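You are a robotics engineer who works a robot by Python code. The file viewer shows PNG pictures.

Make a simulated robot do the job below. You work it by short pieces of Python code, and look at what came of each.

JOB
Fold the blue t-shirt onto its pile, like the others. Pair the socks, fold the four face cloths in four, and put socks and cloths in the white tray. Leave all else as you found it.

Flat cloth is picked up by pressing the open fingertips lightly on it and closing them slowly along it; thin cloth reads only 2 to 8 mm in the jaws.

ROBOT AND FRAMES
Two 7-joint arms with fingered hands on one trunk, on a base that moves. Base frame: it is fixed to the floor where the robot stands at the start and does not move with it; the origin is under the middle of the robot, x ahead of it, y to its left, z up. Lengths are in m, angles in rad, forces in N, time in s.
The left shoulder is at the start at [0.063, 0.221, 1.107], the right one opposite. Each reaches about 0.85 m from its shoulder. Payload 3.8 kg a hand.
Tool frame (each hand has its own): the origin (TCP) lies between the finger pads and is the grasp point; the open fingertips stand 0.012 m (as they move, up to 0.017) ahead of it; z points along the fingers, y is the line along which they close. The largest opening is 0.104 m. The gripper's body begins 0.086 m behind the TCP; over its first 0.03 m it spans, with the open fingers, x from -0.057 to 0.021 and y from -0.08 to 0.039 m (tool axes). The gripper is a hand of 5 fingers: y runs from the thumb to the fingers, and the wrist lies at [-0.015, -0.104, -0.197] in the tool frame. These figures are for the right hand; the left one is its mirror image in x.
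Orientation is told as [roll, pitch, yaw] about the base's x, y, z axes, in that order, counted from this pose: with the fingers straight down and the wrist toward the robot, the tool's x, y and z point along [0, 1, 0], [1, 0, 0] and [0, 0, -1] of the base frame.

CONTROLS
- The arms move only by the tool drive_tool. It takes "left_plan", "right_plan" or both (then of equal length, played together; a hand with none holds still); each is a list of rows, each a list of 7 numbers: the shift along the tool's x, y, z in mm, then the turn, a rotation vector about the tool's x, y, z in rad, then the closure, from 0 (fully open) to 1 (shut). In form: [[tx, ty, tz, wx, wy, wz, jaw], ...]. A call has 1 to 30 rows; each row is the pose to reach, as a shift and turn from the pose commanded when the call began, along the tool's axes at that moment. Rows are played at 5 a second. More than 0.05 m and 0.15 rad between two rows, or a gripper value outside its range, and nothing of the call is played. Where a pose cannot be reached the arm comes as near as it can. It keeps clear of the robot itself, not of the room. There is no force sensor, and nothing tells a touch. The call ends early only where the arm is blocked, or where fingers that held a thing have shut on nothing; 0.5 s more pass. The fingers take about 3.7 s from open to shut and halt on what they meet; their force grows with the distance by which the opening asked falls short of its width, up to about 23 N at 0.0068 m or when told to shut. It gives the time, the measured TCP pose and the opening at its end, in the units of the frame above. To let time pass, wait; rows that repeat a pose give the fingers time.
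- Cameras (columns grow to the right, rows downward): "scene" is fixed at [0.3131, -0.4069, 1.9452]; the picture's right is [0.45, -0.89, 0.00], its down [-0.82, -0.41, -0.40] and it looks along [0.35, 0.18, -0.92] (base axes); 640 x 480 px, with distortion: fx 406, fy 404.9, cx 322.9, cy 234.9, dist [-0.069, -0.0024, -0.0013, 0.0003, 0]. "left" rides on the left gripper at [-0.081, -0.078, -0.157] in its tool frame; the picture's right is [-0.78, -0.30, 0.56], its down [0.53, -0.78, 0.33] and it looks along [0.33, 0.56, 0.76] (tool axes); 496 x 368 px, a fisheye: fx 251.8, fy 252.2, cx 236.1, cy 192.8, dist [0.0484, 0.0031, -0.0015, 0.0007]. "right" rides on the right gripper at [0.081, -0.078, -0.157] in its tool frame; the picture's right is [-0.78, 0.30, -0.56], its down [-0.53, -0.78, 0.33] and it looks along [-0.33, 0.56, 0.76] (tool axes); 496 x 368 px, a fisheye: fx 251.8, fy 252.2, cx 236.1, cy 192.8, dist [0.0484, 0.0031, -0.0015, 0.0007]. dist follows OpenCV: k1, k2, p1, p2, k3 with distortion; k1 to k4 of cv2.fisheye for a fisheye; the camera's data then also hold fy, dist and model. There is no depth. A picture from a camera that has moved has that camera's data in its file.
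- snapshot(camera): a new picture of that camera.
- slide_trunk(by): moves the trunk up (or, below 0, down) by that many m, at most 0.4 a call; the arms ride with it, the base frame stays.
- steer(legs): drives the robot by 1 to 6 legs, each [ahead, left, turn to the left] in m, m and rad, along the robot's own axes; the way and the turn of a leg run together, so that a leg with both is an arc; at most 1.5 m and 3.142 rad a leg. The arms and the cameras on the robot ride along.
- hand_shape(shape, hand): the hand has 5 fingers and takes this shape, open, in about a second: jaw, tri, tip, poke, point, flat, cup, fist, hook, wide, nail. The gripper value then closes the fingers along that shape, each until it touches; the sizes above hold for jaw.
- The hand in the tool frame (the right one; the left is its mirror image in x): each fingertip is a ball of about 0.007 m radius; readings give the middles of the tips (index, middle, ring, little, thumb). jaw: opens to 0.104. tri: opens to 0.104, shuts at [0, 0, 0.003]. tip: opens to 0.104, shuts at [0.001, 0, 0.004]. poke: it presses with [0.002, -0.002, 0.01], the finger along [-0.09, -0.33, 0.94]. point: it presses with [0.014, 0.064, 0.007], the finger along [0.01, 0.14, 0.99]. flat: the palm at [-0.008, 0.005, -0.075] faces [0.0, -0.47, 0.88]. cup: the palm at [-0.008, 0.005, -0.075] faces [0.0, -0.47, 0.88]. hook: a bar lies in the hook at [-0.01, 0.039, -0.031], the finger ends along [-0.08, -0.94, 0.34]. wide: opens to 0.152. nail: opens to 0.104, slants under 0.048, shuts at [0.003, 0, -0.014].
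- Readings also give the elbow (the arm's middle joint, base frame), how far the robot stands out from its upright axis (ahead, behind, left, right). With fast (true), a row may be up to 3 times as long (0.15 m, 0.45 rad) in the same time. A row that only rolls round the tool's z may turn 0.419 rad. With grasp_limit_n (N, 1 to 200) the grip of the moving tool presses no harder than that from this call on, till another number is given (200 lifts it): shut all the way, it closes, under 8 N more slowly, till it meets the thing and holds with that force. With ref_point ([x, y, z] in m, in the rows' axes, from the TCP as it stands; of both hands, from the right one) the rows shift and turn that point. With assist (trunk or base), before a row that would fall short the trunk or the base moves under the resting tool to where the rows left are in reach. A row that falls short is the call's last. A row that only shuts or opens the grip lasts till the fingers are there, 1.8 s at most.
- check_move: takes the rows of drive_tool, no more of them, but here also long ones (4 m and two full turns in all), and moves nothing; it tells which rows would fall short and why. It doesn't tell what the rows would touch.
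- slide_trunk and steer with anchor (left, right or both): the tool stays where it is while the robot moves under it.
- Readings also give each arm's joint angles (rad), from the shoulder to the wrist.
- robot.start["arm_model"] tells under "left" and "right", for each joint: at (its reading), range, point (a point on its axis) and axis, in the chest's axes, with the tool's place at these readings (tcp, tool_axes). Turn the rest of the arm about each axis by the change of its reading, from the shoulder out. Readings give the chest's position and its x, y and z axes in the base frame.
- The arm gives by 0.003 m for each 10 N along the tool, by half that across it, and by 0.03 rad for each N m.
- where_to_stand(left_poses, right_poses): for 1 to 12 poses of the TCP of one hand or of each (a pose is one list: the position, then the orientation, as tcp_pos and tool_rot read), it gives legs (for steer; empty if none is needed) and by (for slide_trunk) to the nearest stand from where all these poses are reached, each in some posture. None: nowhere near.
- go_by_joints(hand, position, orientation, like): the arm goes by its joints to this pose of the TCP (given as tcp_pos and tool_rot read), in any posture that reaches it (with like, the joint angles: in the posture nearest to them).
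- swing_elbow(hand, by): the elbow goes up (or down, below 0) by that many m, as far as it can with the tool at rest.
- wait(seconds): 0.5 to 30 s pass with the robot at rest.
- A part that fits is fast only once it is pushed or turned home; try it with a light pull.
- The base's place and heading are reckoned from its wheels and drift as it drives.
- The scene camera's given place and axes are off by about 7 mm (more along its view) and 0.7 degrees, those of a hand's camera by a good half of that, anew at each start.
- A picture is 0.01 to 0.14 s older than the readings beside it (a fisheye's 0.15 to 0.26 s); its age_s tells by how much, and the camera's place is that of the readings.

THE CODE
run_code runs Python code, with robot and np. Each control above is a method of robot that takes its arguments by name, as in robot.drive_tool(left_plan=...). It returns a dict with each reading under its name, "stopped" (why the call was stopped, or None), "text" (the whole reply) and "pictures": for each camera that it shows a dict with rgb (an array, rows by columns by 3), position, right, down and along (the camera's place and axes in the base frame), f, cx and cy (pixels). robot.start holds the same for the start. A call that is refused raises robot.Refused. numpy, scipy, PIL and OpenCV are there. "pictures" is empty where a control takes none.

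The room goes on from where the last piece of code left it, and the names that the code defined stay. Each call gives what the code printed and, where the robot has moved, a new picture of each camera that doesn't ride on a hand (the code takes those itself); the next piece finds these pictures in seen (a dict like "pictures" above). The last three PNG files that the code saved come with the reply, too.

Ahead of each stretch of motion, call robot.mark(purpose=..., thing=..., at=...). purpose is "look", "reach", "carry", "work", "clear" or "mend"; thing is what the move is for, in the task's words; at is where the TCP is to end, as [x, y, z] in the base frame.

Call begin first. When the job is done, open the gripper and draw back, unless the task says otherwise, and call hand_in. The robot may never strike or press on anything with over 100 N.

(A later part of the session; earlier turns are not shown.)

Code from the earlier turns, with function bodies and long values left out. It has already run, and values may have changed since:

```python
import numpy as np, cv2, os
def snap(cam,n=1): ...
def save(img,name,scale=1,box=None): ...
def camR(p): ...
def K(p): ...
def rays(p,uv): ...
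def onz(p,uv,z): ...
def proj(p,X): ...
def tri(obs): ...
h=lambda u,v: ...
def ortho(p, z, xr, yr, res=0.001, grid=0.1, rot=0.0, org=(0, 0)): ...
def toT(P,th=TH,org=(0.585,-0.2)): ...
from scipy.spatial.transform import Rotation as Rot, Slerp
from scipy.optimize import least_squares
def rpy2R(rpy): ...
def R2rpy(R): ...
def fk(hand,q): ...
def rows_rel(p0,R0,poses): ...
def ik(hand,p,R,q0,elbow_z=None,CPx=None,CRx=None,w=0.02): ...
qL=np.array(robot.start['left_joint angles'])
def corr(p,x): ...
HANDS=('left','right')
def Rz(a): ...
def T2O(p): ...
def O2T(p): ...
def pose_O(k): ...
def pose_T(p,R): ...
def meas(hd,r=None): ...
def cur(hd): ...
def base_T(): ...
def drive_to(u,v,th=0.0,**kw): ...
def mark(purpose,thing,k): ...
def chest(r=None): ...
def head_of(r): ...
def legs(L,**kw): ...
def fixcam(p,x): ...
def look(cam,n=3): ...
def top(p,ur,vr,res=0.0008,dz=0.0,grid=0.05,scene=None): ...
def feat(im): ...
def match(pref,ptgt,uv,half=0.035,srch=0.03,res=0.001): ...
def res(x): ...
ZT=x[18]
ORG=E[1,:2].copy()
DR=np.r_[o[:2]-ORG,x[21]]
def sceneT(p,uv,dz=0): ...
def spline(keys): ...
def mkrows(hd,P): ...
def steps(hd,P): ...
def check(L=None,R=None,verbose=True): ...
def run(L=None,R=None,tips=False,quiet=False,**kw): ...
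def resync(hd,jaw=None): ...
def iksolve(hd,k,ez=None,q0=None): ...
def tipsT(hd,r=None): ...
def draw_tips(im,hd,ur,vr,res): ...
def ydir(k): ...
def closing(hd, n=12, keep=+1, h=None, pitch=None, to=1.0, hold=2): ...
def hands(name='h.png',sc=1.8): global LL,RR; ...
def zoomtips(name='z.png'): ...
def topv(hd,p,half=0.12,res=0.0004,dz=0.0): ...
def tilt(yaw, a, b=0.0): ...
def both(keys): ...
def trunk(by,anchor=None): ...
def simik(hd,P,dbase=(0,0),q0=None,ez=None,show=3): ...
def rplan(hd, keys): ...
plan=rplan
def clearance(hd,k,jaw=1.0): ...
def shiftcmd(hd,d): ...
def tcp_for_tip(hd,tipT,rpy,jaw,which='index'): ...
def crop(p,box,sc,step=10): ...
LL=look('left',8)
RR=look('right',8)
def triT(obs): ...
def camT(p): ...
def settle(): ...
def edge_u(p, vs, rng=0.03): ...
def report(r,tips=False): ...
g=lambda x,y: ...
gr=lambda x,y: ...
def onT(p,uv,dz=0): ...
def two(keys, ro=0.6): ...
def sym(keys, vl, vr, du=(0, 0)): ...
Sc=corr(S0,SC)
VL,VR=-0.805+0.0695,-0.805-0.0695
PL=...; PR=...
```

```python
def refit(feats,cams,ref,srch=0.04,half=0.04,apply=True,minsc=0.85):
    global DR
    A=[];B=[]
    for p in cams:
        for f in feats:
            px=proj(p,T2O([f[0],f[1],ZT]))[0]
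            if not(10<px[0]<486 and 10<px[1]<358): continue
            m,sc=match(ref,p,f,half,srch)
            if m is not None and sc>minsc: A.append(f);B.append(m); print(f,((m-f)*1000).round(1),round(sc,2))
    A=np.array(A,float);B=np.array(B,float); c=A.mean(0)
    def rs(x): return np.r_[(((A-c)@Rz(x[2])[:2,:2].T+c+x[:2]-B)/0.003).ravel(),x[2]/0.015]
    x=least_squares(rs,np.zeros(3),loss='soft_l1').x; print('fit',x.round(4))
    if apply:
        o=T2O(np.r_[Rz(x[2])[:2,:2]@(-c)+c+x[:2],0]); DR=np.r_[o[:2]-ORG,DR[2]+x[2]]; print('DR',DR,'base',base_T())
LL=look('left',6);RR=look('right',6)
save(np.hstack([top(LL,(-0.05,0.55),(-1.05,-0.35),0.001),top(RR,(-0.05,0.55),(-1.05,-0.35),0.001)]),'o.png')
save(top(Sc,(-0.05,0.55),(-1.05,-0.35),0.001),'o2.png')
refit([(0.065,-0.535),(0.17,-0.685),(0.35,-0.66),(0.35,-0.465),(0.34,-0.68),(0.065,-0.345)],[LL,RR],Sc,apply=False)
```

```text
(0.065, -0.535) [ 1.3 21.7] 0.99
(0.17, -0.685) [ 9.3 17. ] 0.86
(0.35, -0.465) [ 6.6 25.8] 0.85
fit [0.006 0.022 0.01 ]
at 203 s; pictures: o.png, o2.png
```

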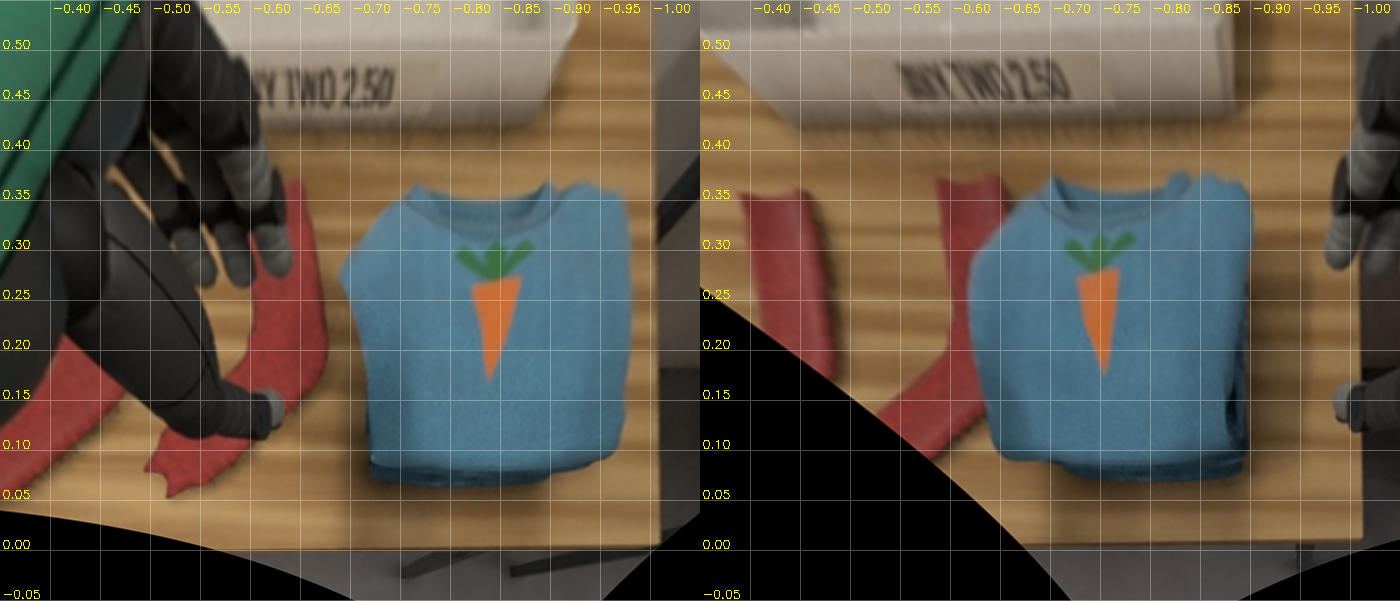

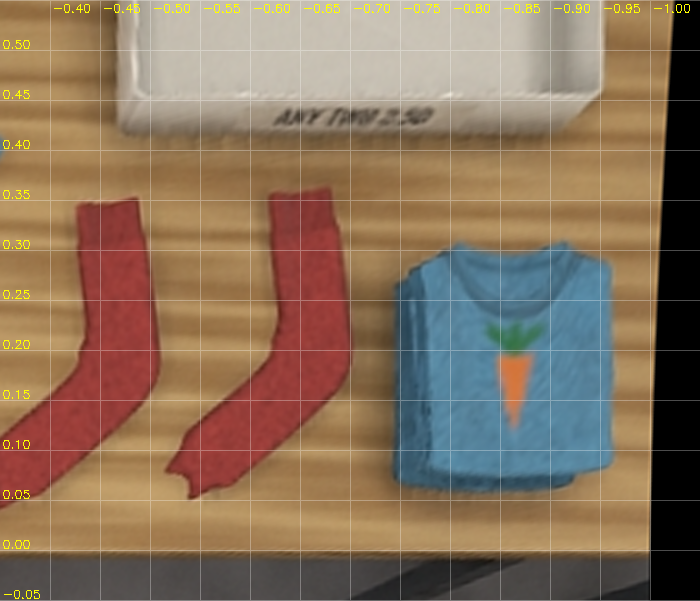

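```python
def moveDR(du,dv,dth=0.0,c=(0,0)):
    global DR
    c=np.array(c,float); o=T2O(np.r_[Rz(dth)[:2,:2]@(-c)+c+[du,dv],0]); DR=np.r_[o[:2]-ORG,DR[2]+dth]; print('DR',DR,'base',base_T())
moveDR(0.006,0.024,0.006,(0.2,-0.65))
def sceneO(p):
    q=dict(p); Rd=Rz(DR[2]); q['position']=np.r_[ORG+DR[:2],0]+Rd@(np.array(p['position'])-np.r_[ORG,0])
    for k in ('right','down','along'): q[k]=Rd@np.array(p[k])
    return q
SS=look('scene',8); SO=sceneO(SS)
save(crop(SS,(540,235,640,350),8,5),'z.png')
save(np.hstack([crop(LL,(250,120,450,300),4.5),crop(RR,(20,120,220,300),4.5)]),'z2.png')
print('carrot tip',triT([(LL,g(654,374)),(RR,gr(1078,363))]))
print('carrot TL',triT([(LL,g(594,316)),(RR,gr(1104,297))]))
print('carrot TR',triT([(LL,g(627,296)),(RR,gr(1142,305))]))
print('peak L',triT([(LL,g(511,285)),(RR,gr(1134,246))]))
print('peak R',triT([(LL,g(604,248)),(RR,gr(1221,280))]))
print('shoulder L',triT([(LL,g(478,352)),(SO,(555,265))]))
print(cur('left'),cur('right'))
```

```text
DR [-0.012  0.031  0.013] base [-0.44  -0.888  0.022]
carrot tip (array([ 0.112, -0.823,  0.08 ]), [0.0034, 0.0034])
carrot TL (array([ 0.176, -0.808,  0.092]), [0.0008, 0.0008])
carrot TR (array([ 0.179, -0.841,  0.096]), [0.0016, 0.0016])
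peak L (array([ 0.286, -0.772,  0.063]), [0.001, 0.001])
peak R (array([ 0.277, -0.875,  0.071]), [0.0013, 0.0013])
shoulder L (array([ 0.225, -0.711,  0.051]), [0.0028, 0.0028])
[ 0.052 -0.669  0.2   -0.35  -0.25  -0.006  0.6  ] [ 0.054 -0.988  0.2    0.35  -0.25  -0.006  0.6  ]
at 203 s; pictures: z.png, z2.png
```

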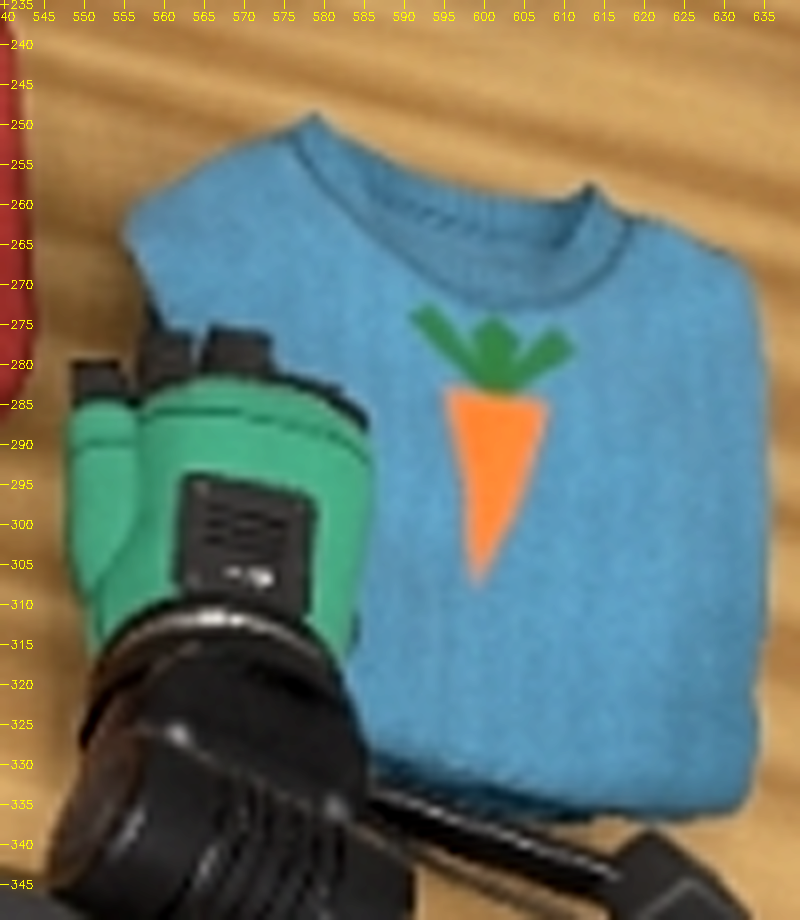

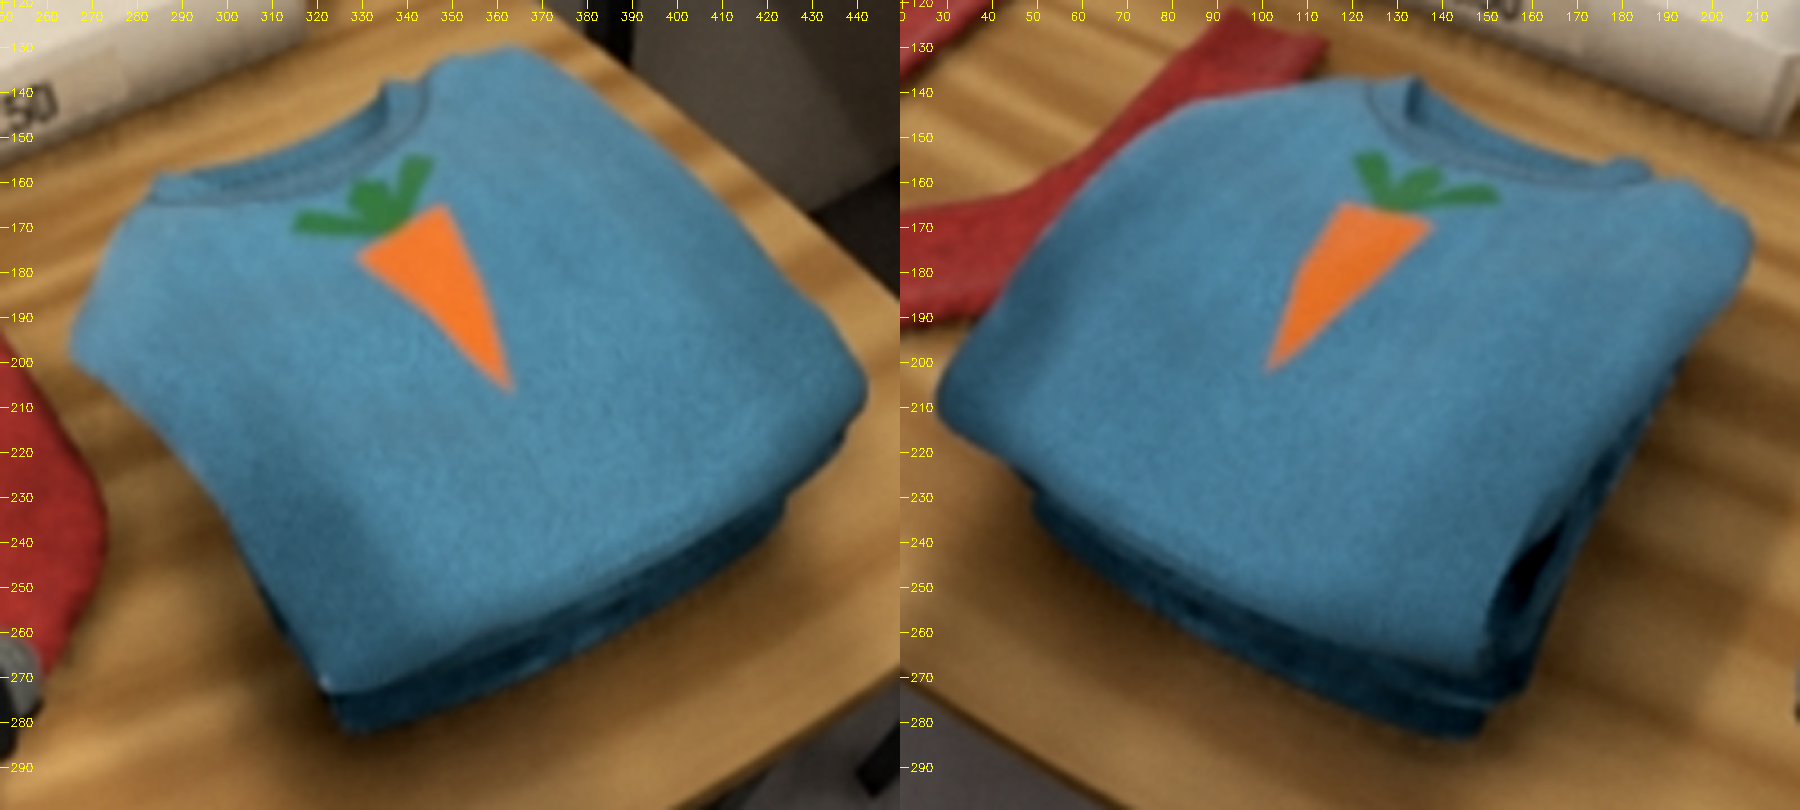

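```python
mark('reach','blue t-shirt',[0.212,-0.67,0.046])
r=drive_to(-0.26,-0.79,0.0)
hands()
def fixoffset():
    for hd in HANDS:
        e=(meas(hd)-cur(hd)[:6])[:3]; print(hd,e.round(4))
save(np.hstack([top(LL,(0.05,0.5),(-1.0,-0.45),0.0007,0.0),top(RR,(0.05,0.5),(-1.0,-0.45),0.0007,0.0)]),'o.png')
refit([(0.17,-0.685),(0.35,-0.66),(0.35,-0.465),(0.34,-0.68),(0.19,-0.62),(0.34,-0.43)],[LL,RR],Sc,apply=False,minsc=0.8)
```

```text
t 205.0 stopped None base [-0.259 -0.791  0.004]
  left meas [ 0.235 -0.581  0.2   -0.347 -0.239 -0.028] err mm [-1.2  0.1 -0.6] rot [ 0.003  0.011 -0.002] w 0.0414 elbow z 0.96 q [ 0.18  0.42  0.08  2.19  0.66 -1.33  0.3 ]
  right meas [ 0.231 -0.901  0.199  0.357 -0.258 -0.03 ] err mm [-1.  -1.2 -1.2] rot [ 0.007 -0.008 -0.003] w 0.0408 elbow z 0.95 q [ 0.21  0.26 -0.2   2.26  0.28 -1.35  0.52]
(0.17, -0.685) [-6.2 -0.3] 0.97
(0.35, -0.66) [-4.2  1.6] 0.98
(0.34, -0.68) [-4.2  1.9] 0.98
(0.19, -0.62) [-1.1 -3.2] 0.95
(0.35, -0.66) [1.2 3. ] 0.94
(0.34, -0.68) [1.4 2.9] 0.94
fit [-0.002  0.001  0.009]
at 205 s; pictures: scene, h.png, o.png
```

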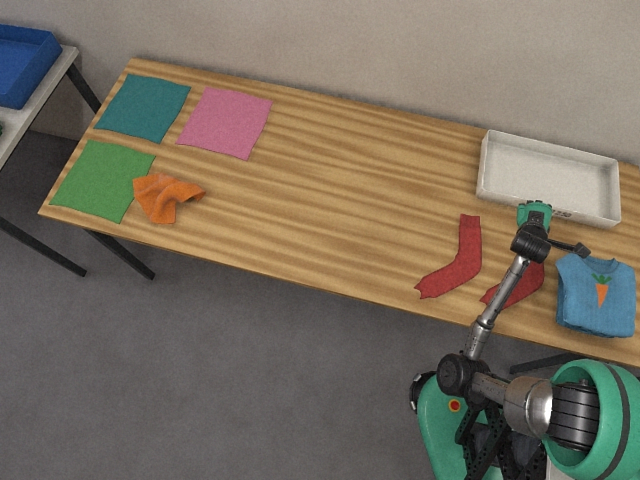

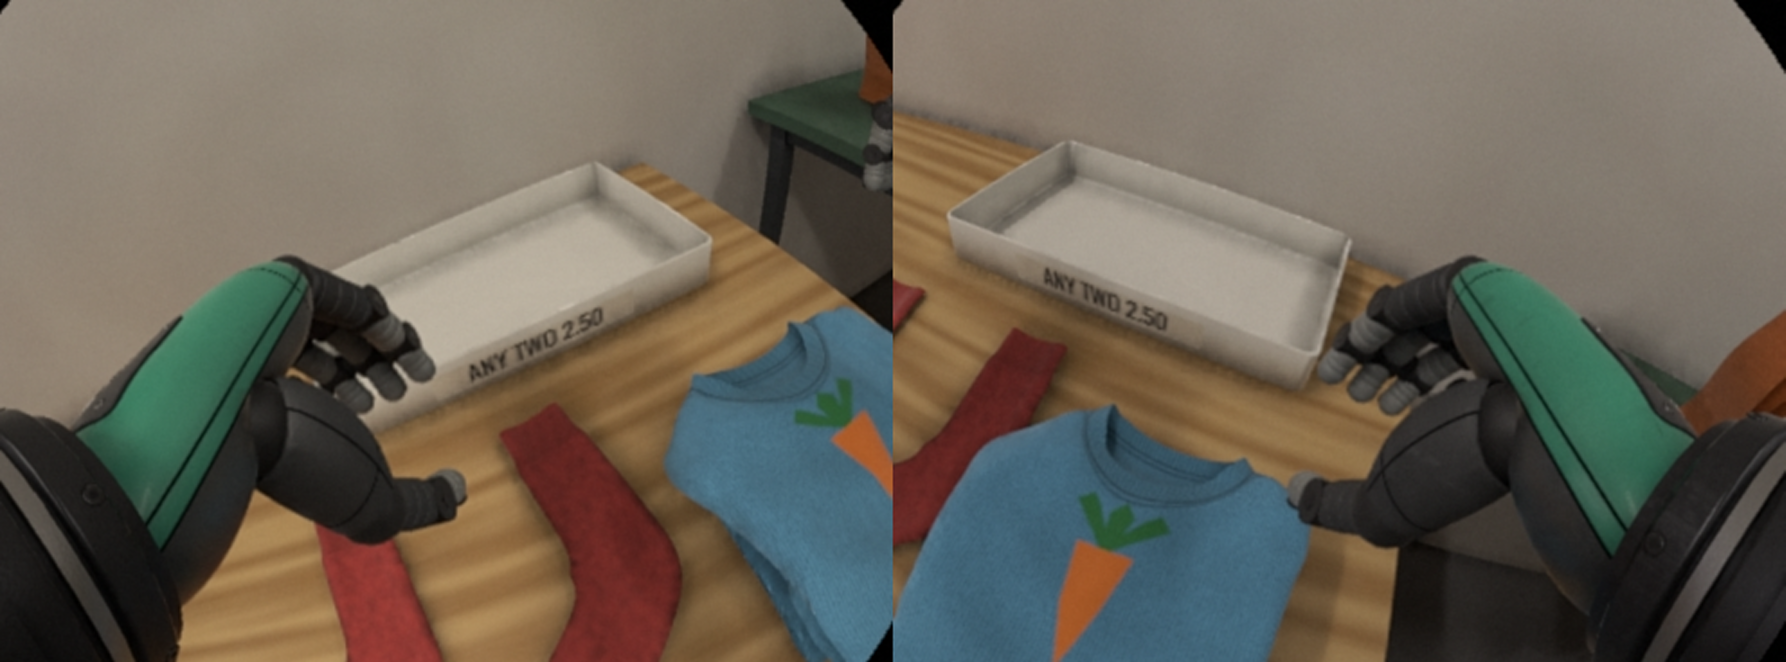

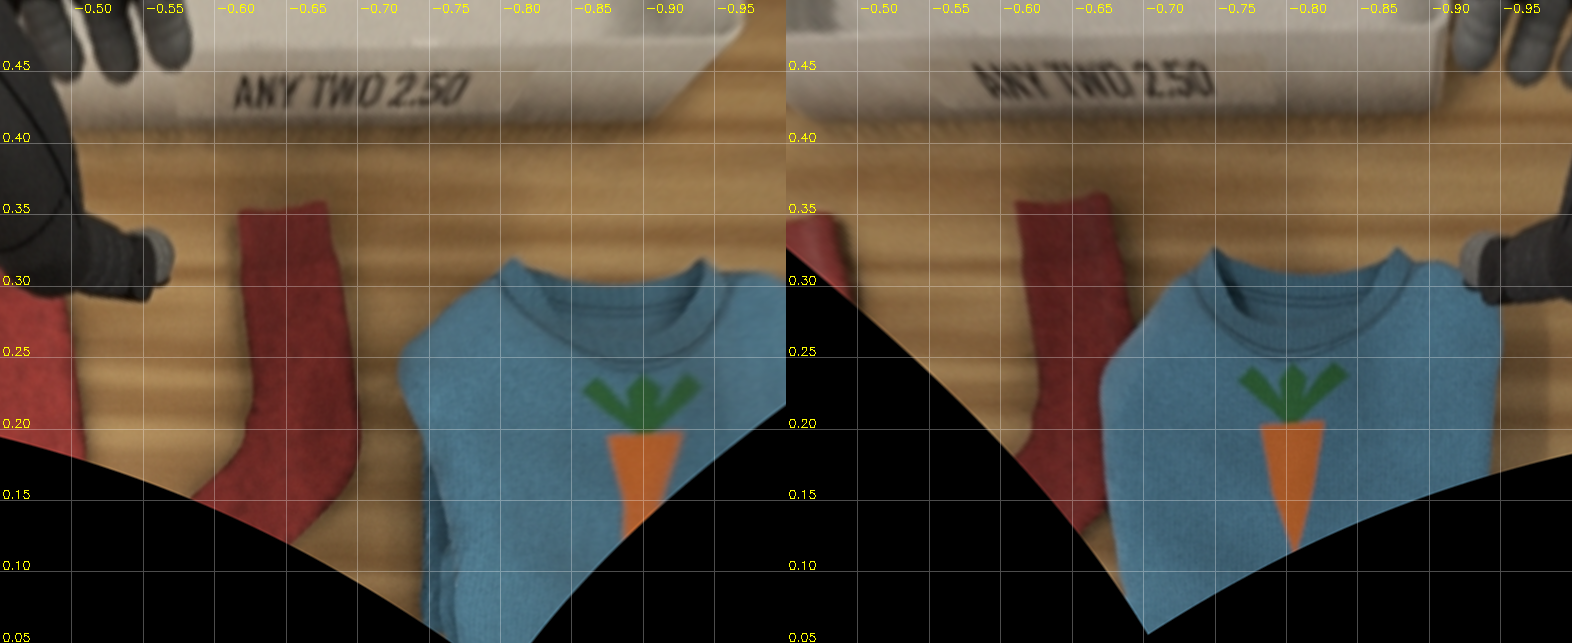

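```python
print('tray FR',triT([(LL,g(597,164)),(RR,gr(1351,240))]),'NR',triT([(LL,g(711,238)),(RR,gr(1315,353))]))
print('rim at .07',onT(RR,[gr(948,214),gr(1070,141)],0.07),'floor',onT(RR,[gr(1077,173)],0.004),onT(LL,[g(598,192)],0.004))
ph=0.75
kL=[0.212,-0.672,0.048,0,-ph,-1.57,0.97]; kR=[0.205,-0.978,0.069,0,-ph,1.57,0.97]
PL=plan('left',[(12,[0.218,-0.635,0.125,0,-0.55,-1.1,0.9]),(21,kL)])
PR=plan('right',[(12,[0.212,-0.985,0.16,0,-0.55,1.1,0.9]),(21,kR)])
print(clearance('left',kL))
if check(PL,PR):
    r=run(PL,PR); hands()
```

```text
tray FR (array([ 0.648, -0.904,  0.06 ]), [0.0024, 0.0024]) NR (array([ 0.416, -0.903,  0.063]), [0.0017, 0.0017])
rim at .07 [[ 0.403 -0.485  0.07 ]
 [ 0.634 -0.481  0.07 ]] floor [[ 0.665 -0.473  0.004]] [[ 0.661 -0.908  0.004]]
[0.043 0.032 0.046 0.067 0.093 0.093 0.046 0.049 0.097 0.097 0.085 0.066 0.065]
every row is in reach [(np.float64(0.013), 0.115), (np.float64(0.014), 0.12)]
t 209.6 stopped None base [-0.259 -0.791  0.004]
  left meas [ 0.207 -0.671  0.048 -0.009 -0.744 -1.564] err mm [-4.6  0.5  0. ] rot [ 0.006  0.007 -0.   ] w 0.0036 elbow z 0.98 q [ 0.45  0.34 -0.15  1.14  1.76 -1.57 -1.64]
  right meas [ 0.204 -0.978  0.068 -0.018 -0.759  1.577] err mm [-1.1  0.2 -1.5] rot [ 0.009 -0.013 -0.005] w 0.0018 elbow z 0.99 q [ 0.44  0.47 -0.1   1.13  1.87 -1.66 -1.67]
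at 210 s; pictures: scene, h.png
```

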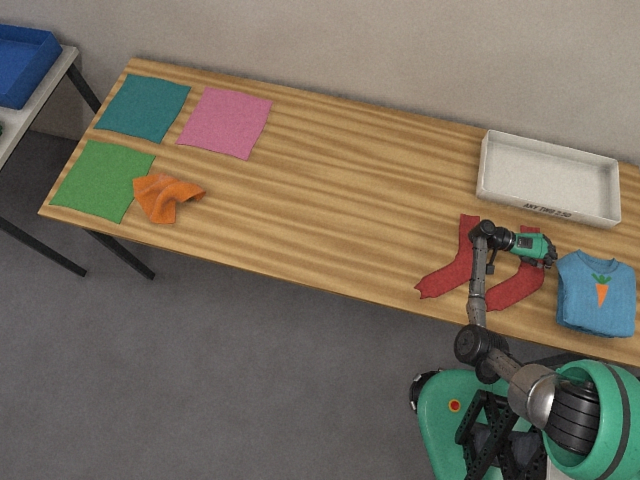

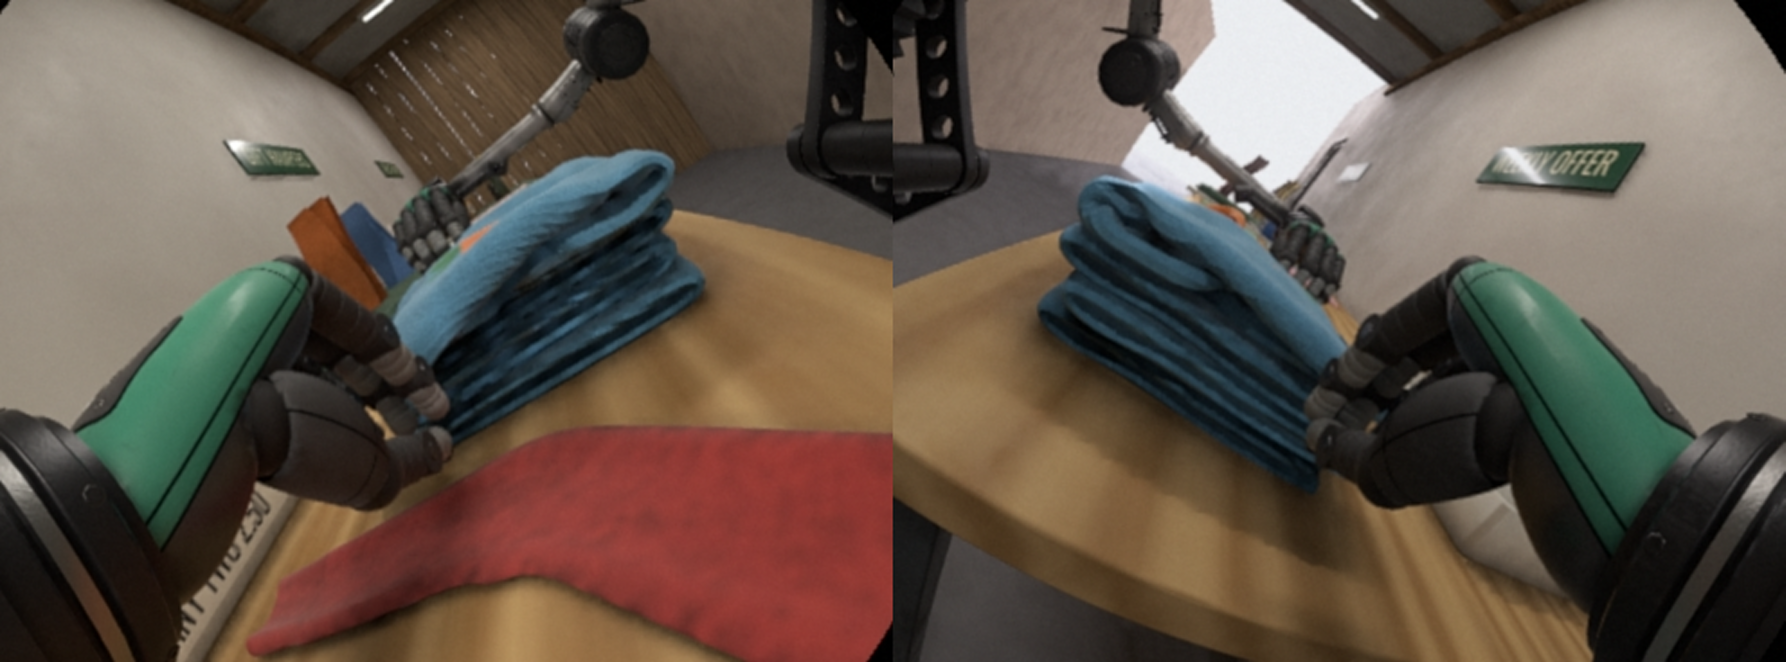

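```python
shiftcmd('left',[-0.003,0,0])
o=lambda s:[0,-ph,-1.57*s,0.97]
PL=plan('left',[(7,[0.212,-0.720,0.048]+o(1)),(11,[0.212,-0.728,0.067]+o(1)),(16,[0.212,-0.752,0.072]+o(1))])
PR=plan('right',[(7,[0.205,-0.95,0.069]+o(-1)),(16,[0.205,-0.920,0.071]+o(-1))])
mark('work','blue t-shirt',PL[-1])
if check(PL,PR):
    r=run(PL,PR); hands('h1.png')
    PL=plan('left',[(6,[0.212,-0.70,0.076]+o(1)),(13,[0.215,-0.64,0.16,0,-0.4,-1.3,0.9])])
    PR=plan('right',[(6,[0.205,-0.96,0.08]+o(-1)),(13,[0.205,-0.975,0.17,0,-0.4,1.4,0.97])])
    mark('clear','blue t-shirt',PL[-1])
    if check(PL,PR):
        r=run(PL,PR); hands()
        SS=look('scene',8); save(top(SS,(-0.05,0.4),(-1.0,-0.6),0.0005,0.075),'o.png')
```

```text
every row is in reach [(np.float64(0.01), 0.0), (np.float64(0.005), 0.0)]
t 213.3 stopped None base [-0.259 -0.791  0.004]
  left meas [ 0.212 -0.748  0.073 -0.009 -0.738 -1.562] err mm [-0.3  3.6  0.9] rot [0.012 0.007 0.002] w 0.0015 elbow z 0.97 q [ 0.44  0.25 -0.22  1.28  1.68 -1.45 -1.51]
  right meas [ 0.204 -0.922  0.07  -0.016 -0.756  1.574] err mm [-0.8 -2.1 -0.7] rot [ 0.006 -0.012 -0.007] w 0.0047 elbow z 0.98 q [ 0.4   0.4  -0.14  1.24  1.82 -1.56 -1.6 ]
every row is in reach [(np.float64(0.021), 0.094), (np.float64(0.019), 0.083)]
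t 216.3 stopped None base [-0.259 -0.791  0.004]
  left meas [ 0.215 -0.64   0.159 -0.012 -0.396 -1.294] err mm [-0.3  0.2 -0.7] rot [0.001 0.012 0.001] w 0.01 elbow z 1.0 q [ 0.4   0.54 -0.12  1.74  1.5  -1.42 -0.96]
  right meas [ 0.203 -0.976  0.168 -0.01  -0.412  1.399] err mm [-1.6 -1.3 -1.6] rot [ 0.01  -0.011 -0.005] w 0.0043 elbow z 1.01 q [ 0.39  0.65 -0.1   1.71  1.67 -1.46 -1.08]
at 216 s; pictures: scene, h1.png, h.png, o.png
```

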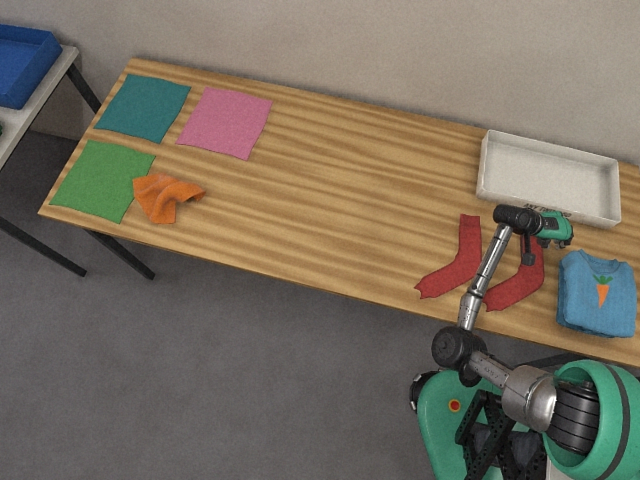

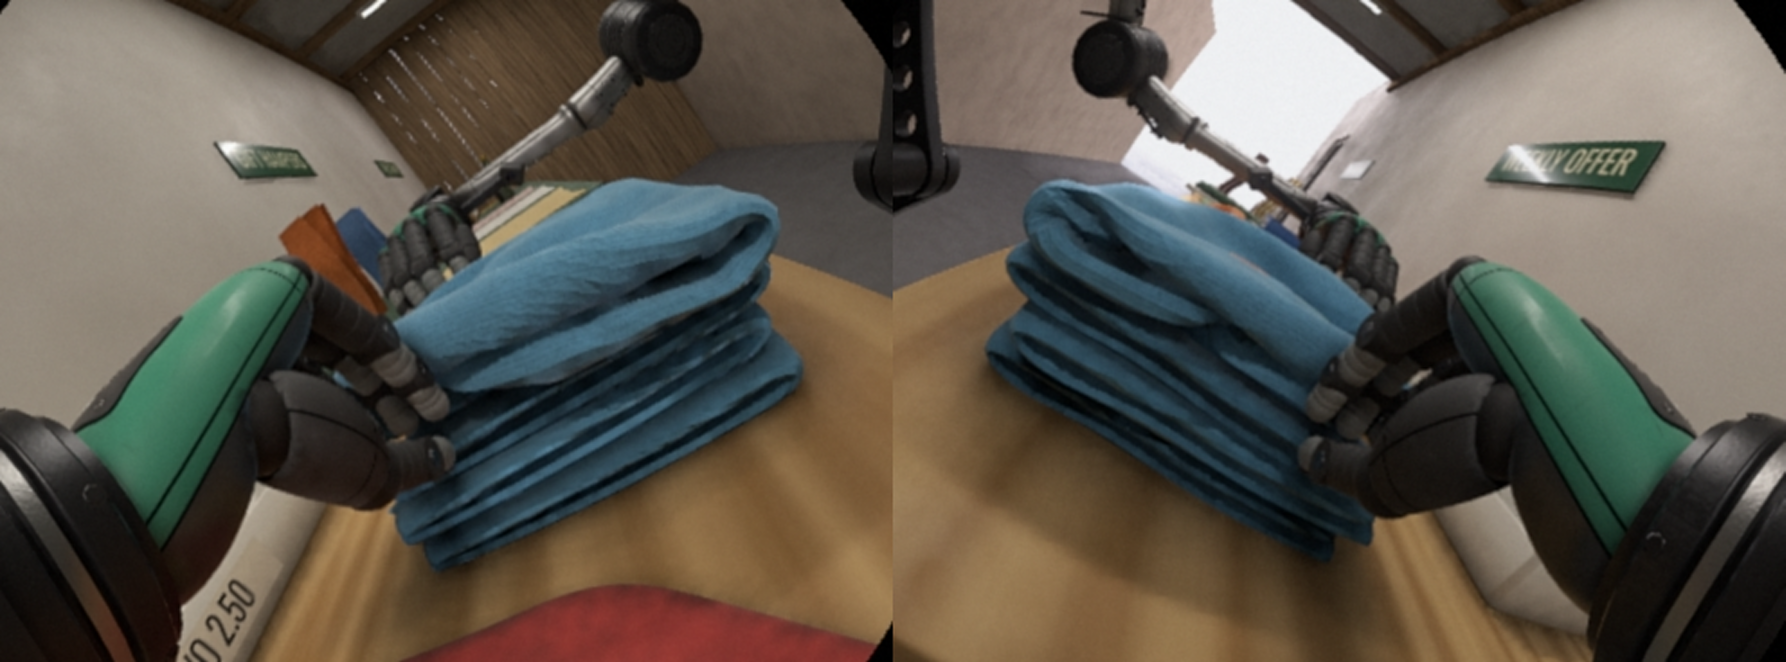

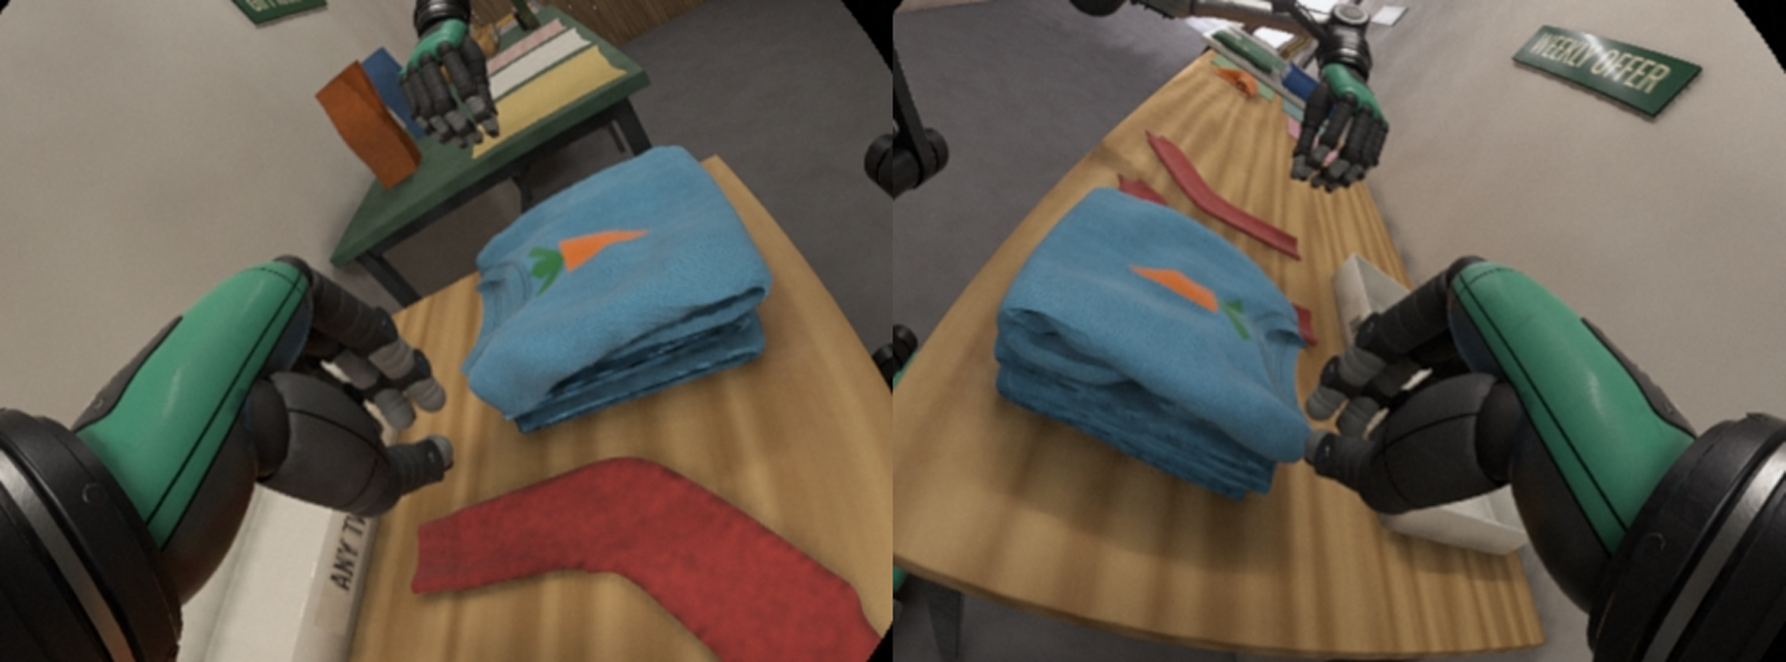

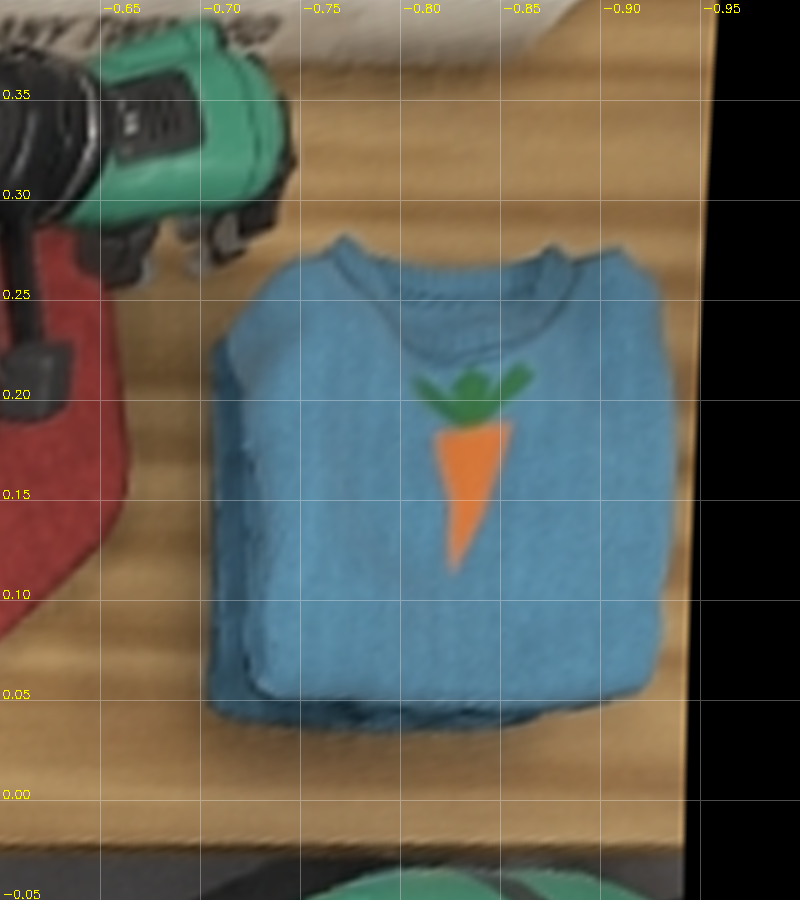

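```python
SO=sceneO(SS)
print('tip',triT([(LL,g(649,231)),(RR,gr(1131,268))]))
print('TL',triT([(LL,g(567,271)),(RR,gr(1217,294))]),'TR',triT([(LL,g(559,239)),(RR,gr(1217,313))]))
save(np.hstack([crop(LL,(245,70,445,250),4.5),crop(RR,(45,95,245,275),4.5)]),'z2.png')
```

```text
tip (array([ 0.112, -0.823,  0.084]), [0.0049, 0.0049])
TL (array([ 0.178, -0.812,  0.09 ]), [0.0048, 0.0048]) TR (array([ 0.177, -0.845,  0.099]), [0.0042, 0.0042])
at 216 s; pictures: z2.png
```

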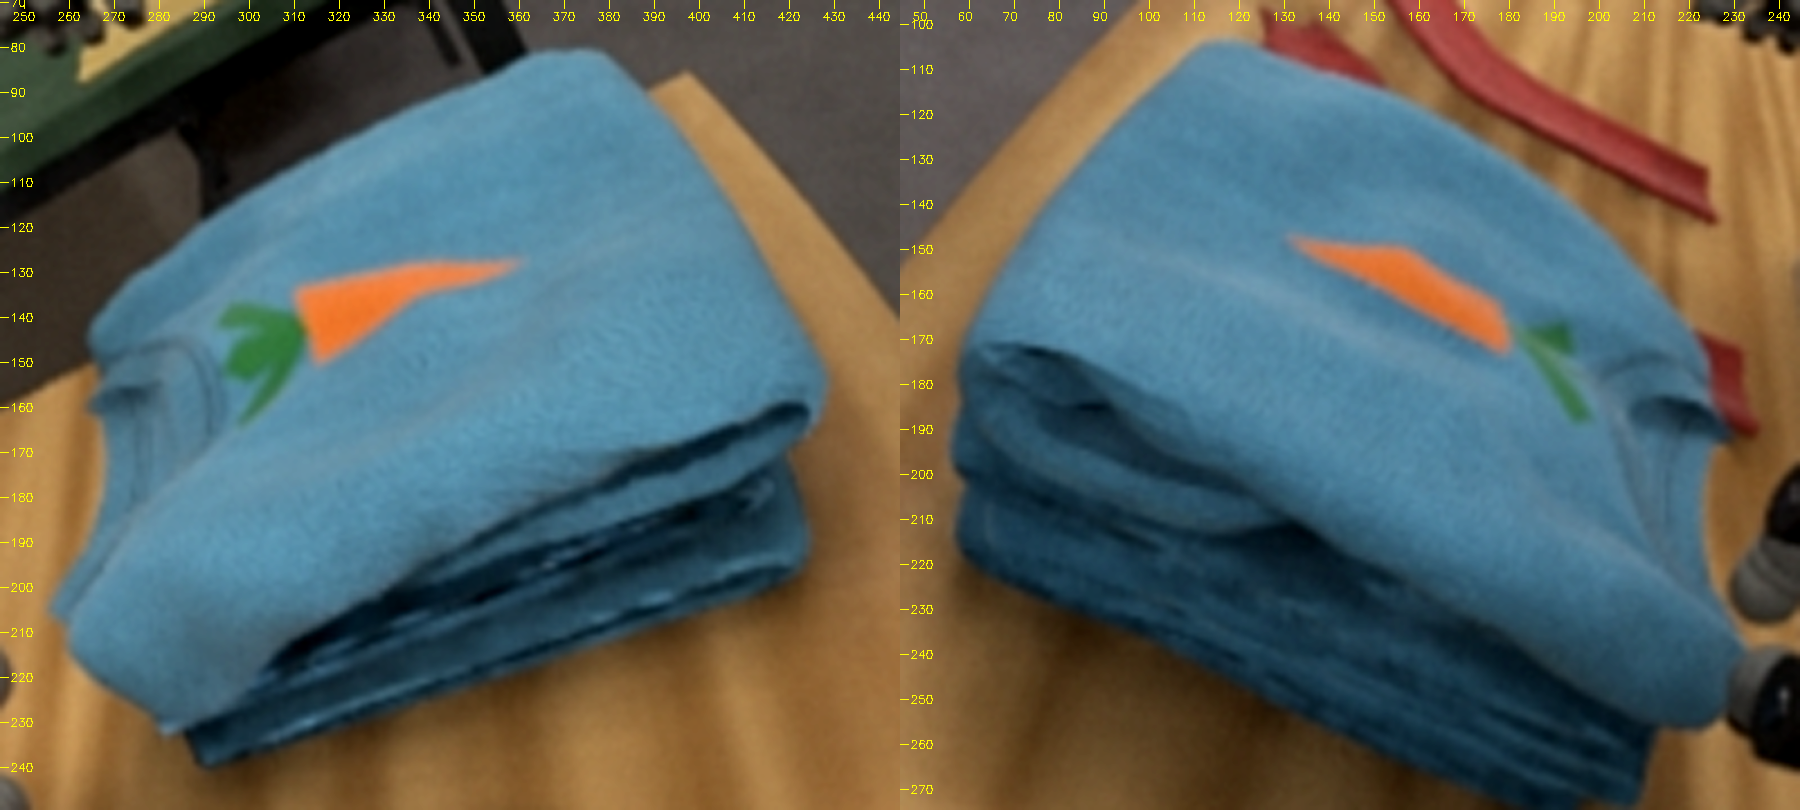

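```python
PR=plan('right',[(9,[0.16,-0.88,0.15,0,0.42,1.4,0.97]),(16,[0.156,-0.868,0.086,0,0.5,1.4,0.97]),(18,[0.156,-0.868,0.086,0,0.5,1.4,0.97]),(24,[0.17,-0.865,0.15,0,0.25,1.4,0.85]),(30,[0.27,-0.80,0.17,0,0,1.45,0.5])])
PL=plan('left',[(22,[0.14,-0.60,0.15,0,0,0.3,0.3]),(30,[0.12,-0.59,0.14,0,0,0.55,0.25])])
mark('work','blue t-shirt',PR[16])
if check(PL,PR):
    r=run(PL[:18],PR[:18]); 
    mark('reach','socks',[0.29,-0.463,0.012])
    r=run(PL[18:],PR[18:]); hands()
```

```text
every row is in reach [(np.float64(0.005), 0.103), (np.float64(0.028), 0.131)]
t 220.4 stopped None base [-0.259 -0.791  0.004]
  left meas [ 0.154 -0.607  0.153 -0.042 -0.049  0.055] err mm [-0.1 -0.1  0.3] rot [ 0.001  0.005 -0.002] w 0.0637 elbow z 0.97 q [ 0.12  0.48 -0.22  2.4   0.23 -1.64  0.56]
  right meas [ 0.155 -0.868  0.085 -0.012  0.487  1.389] err mm [-0.8 -0.2 -0.9] rot [ 0.011 -0.013 -0.005] w 0.004 elbow z 1.04 q [ 0.81  0.46 -0.92  1.78  0.93 -1.71 -0.41]
t 223.3 stopped None base [-0.259 -0.791  0.004]
  left meas [ 0.12  -0.59   0.141  0.007  0.005  0.546] err mm [ 0.3 -0.3  1. ] rot [ 0.003  0.008 -0.004] w 0.0775 elbow z 0.95 q [ 0.12  0.4  -0.36  2.42 -0.14 -1.95  0.9 ]
  right meas [ 0.268 -0.802  0.17  -0.012 -0.007  1.448] err mm [-1.9 -1.9  0.3] rot [ 0.005 -0.013 -0.002] w 0.0503 elbow z 1.06 q [ 0.96  0.29 -0.68  1.41  1.2  -1.49 -0.74]
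at 223 s; pictures: scene, h.png
```

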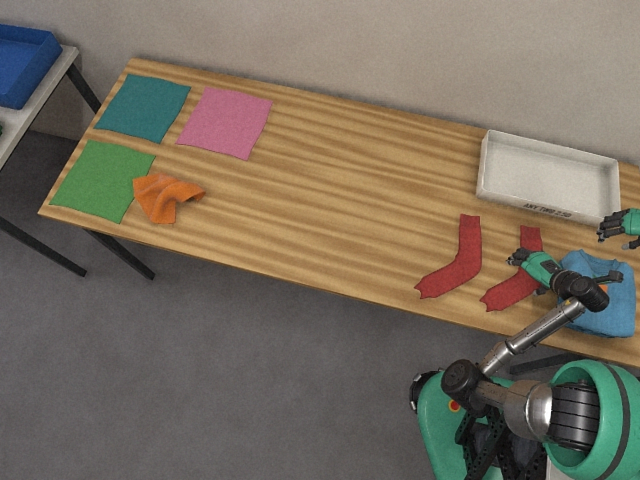

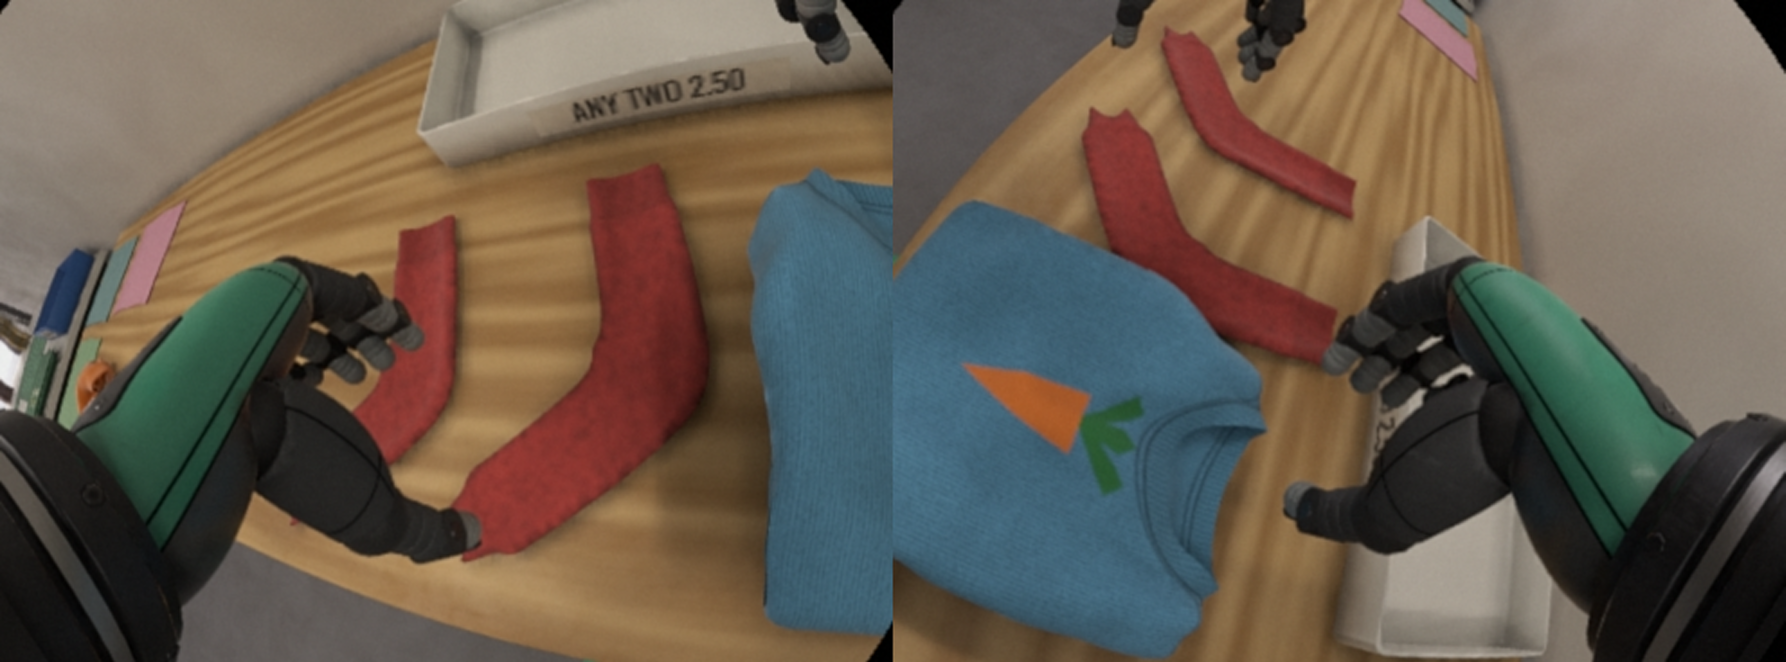

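```python
SS=look('scene',8); save(top(Sc,(0.0,0.42),(-0.75,-0.28),0.0005),'o.png')
CH={0.0:(np.array([0.0243,0,1.1182]),0.188),0.11:(np.array([-0.009,0,1.2317]),0.067)}
def ik_at(hd,k,base,tr=0.0,ez=1.02,q0=None):
    c,pi_=CH[tr]; Rb=Rz(base[2] if len(base)>2 else 0)
    cp=np.r_[base[:2],0]+Rb@c; cr=Rb@Rot.from_euler('y',pi_).as_matrix()
    p=np.array([k[0],k[1],ZT+k[2]]); q,e,er,el=ik(hd,p,rpy2R(k[3:6]),qL if q0 is None else q0,ez,cp,cr)
    return q.round(2),round(e,3),round(er,3),(el-[0,0,ZT]).round(2)
for base in ((-0.26,-0.55),(-0.26,-0.62)):
    print(base)
    for nm,hd,ks in (('A','right',[(0.315,-0.655,0.012,0,0,1.6),(0.305,-0.463,0.02,0,0,1.6)]),('A','left',[(0.10,-0.58,0.012,0,0,0.73),(0.095,-0.385,0.02,0,0,0.73)]),
                     ('B','left',[(0.30,-0.655,0.012,0,0,-1.5),(0.29,-0.463,0.02,0,0,-1.5)]),('B','right',[(0.10,-0.58,0.012,0,0,0.73),(0.095,-0.385,0.02,0,0,0.73)])):
        for k in ks: print(nm,hd,ik_at(hd,k,base))
```

```text
(-0.26, -0.55)
A right (array([ 1.37,  0.61, -1.21,  1.25,  1.8 , -1.27, -1.1 ]), np.float64(0.0), np.float64(0.0), array([ 0.04, -0.92,  0.21]))
A right (array([ 1.43,  0.17, -1.26,  1.07,  1.63, -1.17, -0.85]), np.float64(0.0), np.float64(0.0), array([ 0.08, -0.79,  0.21]))
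A left (array([ 1.65,  0.12, -1.77,  2.01,  1.07, -1.99,  2.6 ]), np.float64(0.001), np.float64(0.004), array([ 0.09, -0.32,  0.26]))
A left (array([ 1.46,  0.9 , -1.64,  2.49,  0.75, -1.99,  2.25]), np.float64(0.004), np.float64(0.019), array([-0.  , -0.12,  0.24]))
B left (array([ 1.43,  0.17, -1.32,  1.12,  1.59, -1.07, -0.69]), np.float64(0.0), np.float64(0.0), array([ 0.08, -0.31,  0.21]))
B left (array([ 1.35,  0.69, -1.22,  1.46,  1.73, -1.17, -0.88]), np.float64(0.0), np.float64(0.0), array([ 0.03, -0.16,  0.21]))
B right (array([ 1.29,  0.92, -1.48,  2.45,  0.7 , -1.15,  0.87]), np.float64(0.0), np.float64(0.0), array([-0.02, -0.99,  0.21]))
B right (array([ 1.46,  0.17, -1.61,  2.  ,  0.68, -1.33,  1.16]), np.float64(0.0), np.float64(0.0), array([ 0.08, -0.79,  0.21]))
(-0.26, -0.62)
A right (array([ 1.4 ,  0.47, -1.25,  1.21,  1.75, -1.21, -1.  ]), np.float64(0.0), np.float64(0.0), array([ 0.06, -0.95,  0.21]))
A right (array([ 1.41, -0.09, -1.15,  0.81,  1.49, -1.19, -0.87]), np.float64(0.0), np.float64(0.0), array([ 0.08, -0.79,  0.21]))
A left (array([ 1.64,  0.37, -1.78,  2.22,  0.99, -1.99,  2.56]), np.float64(0.001), np.float64(0.004), array([ 0.08, -0.32,  0.26]))
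A left (array([ 1.07,  1.13, -1.22,  2.49,  0.63, -1.94,  1.93]), np.float64(0.017), np.float64(0.081), array([-0.07, -0.15,  0.21]))
B left (array([ 1.42,  0.37, -1.32,  1.28,  1.65, -1.09, -0.74]), np.float64(0.0), np.float64(0.0), array([ 0.07, -0.32,  0.21]))
B left (array([ 1.3 ,  0.81, -1.14,  1.46,  1.79, -1.24, -1.01]), np.float64(0.0), np.float64(0.0), array([ 0.01, -0.2 ,  0.21]))
B right (array([ 1.41,  0.63, -1.59,  2.32,  0.67, -1.24,  1.04]), np.float64(0.0), np.float64(0.0), array([ 0.04, -0.99,  0.21]))
B right (array([ 1.46, -0.07, -1.6 ,  1.75,  0.69, -1.32,  1.15]), np.float64(0.0), np.float64(0.0), array([ 0.08, -0.79,  0.21]))
at 223 s; pictures: o.png
```

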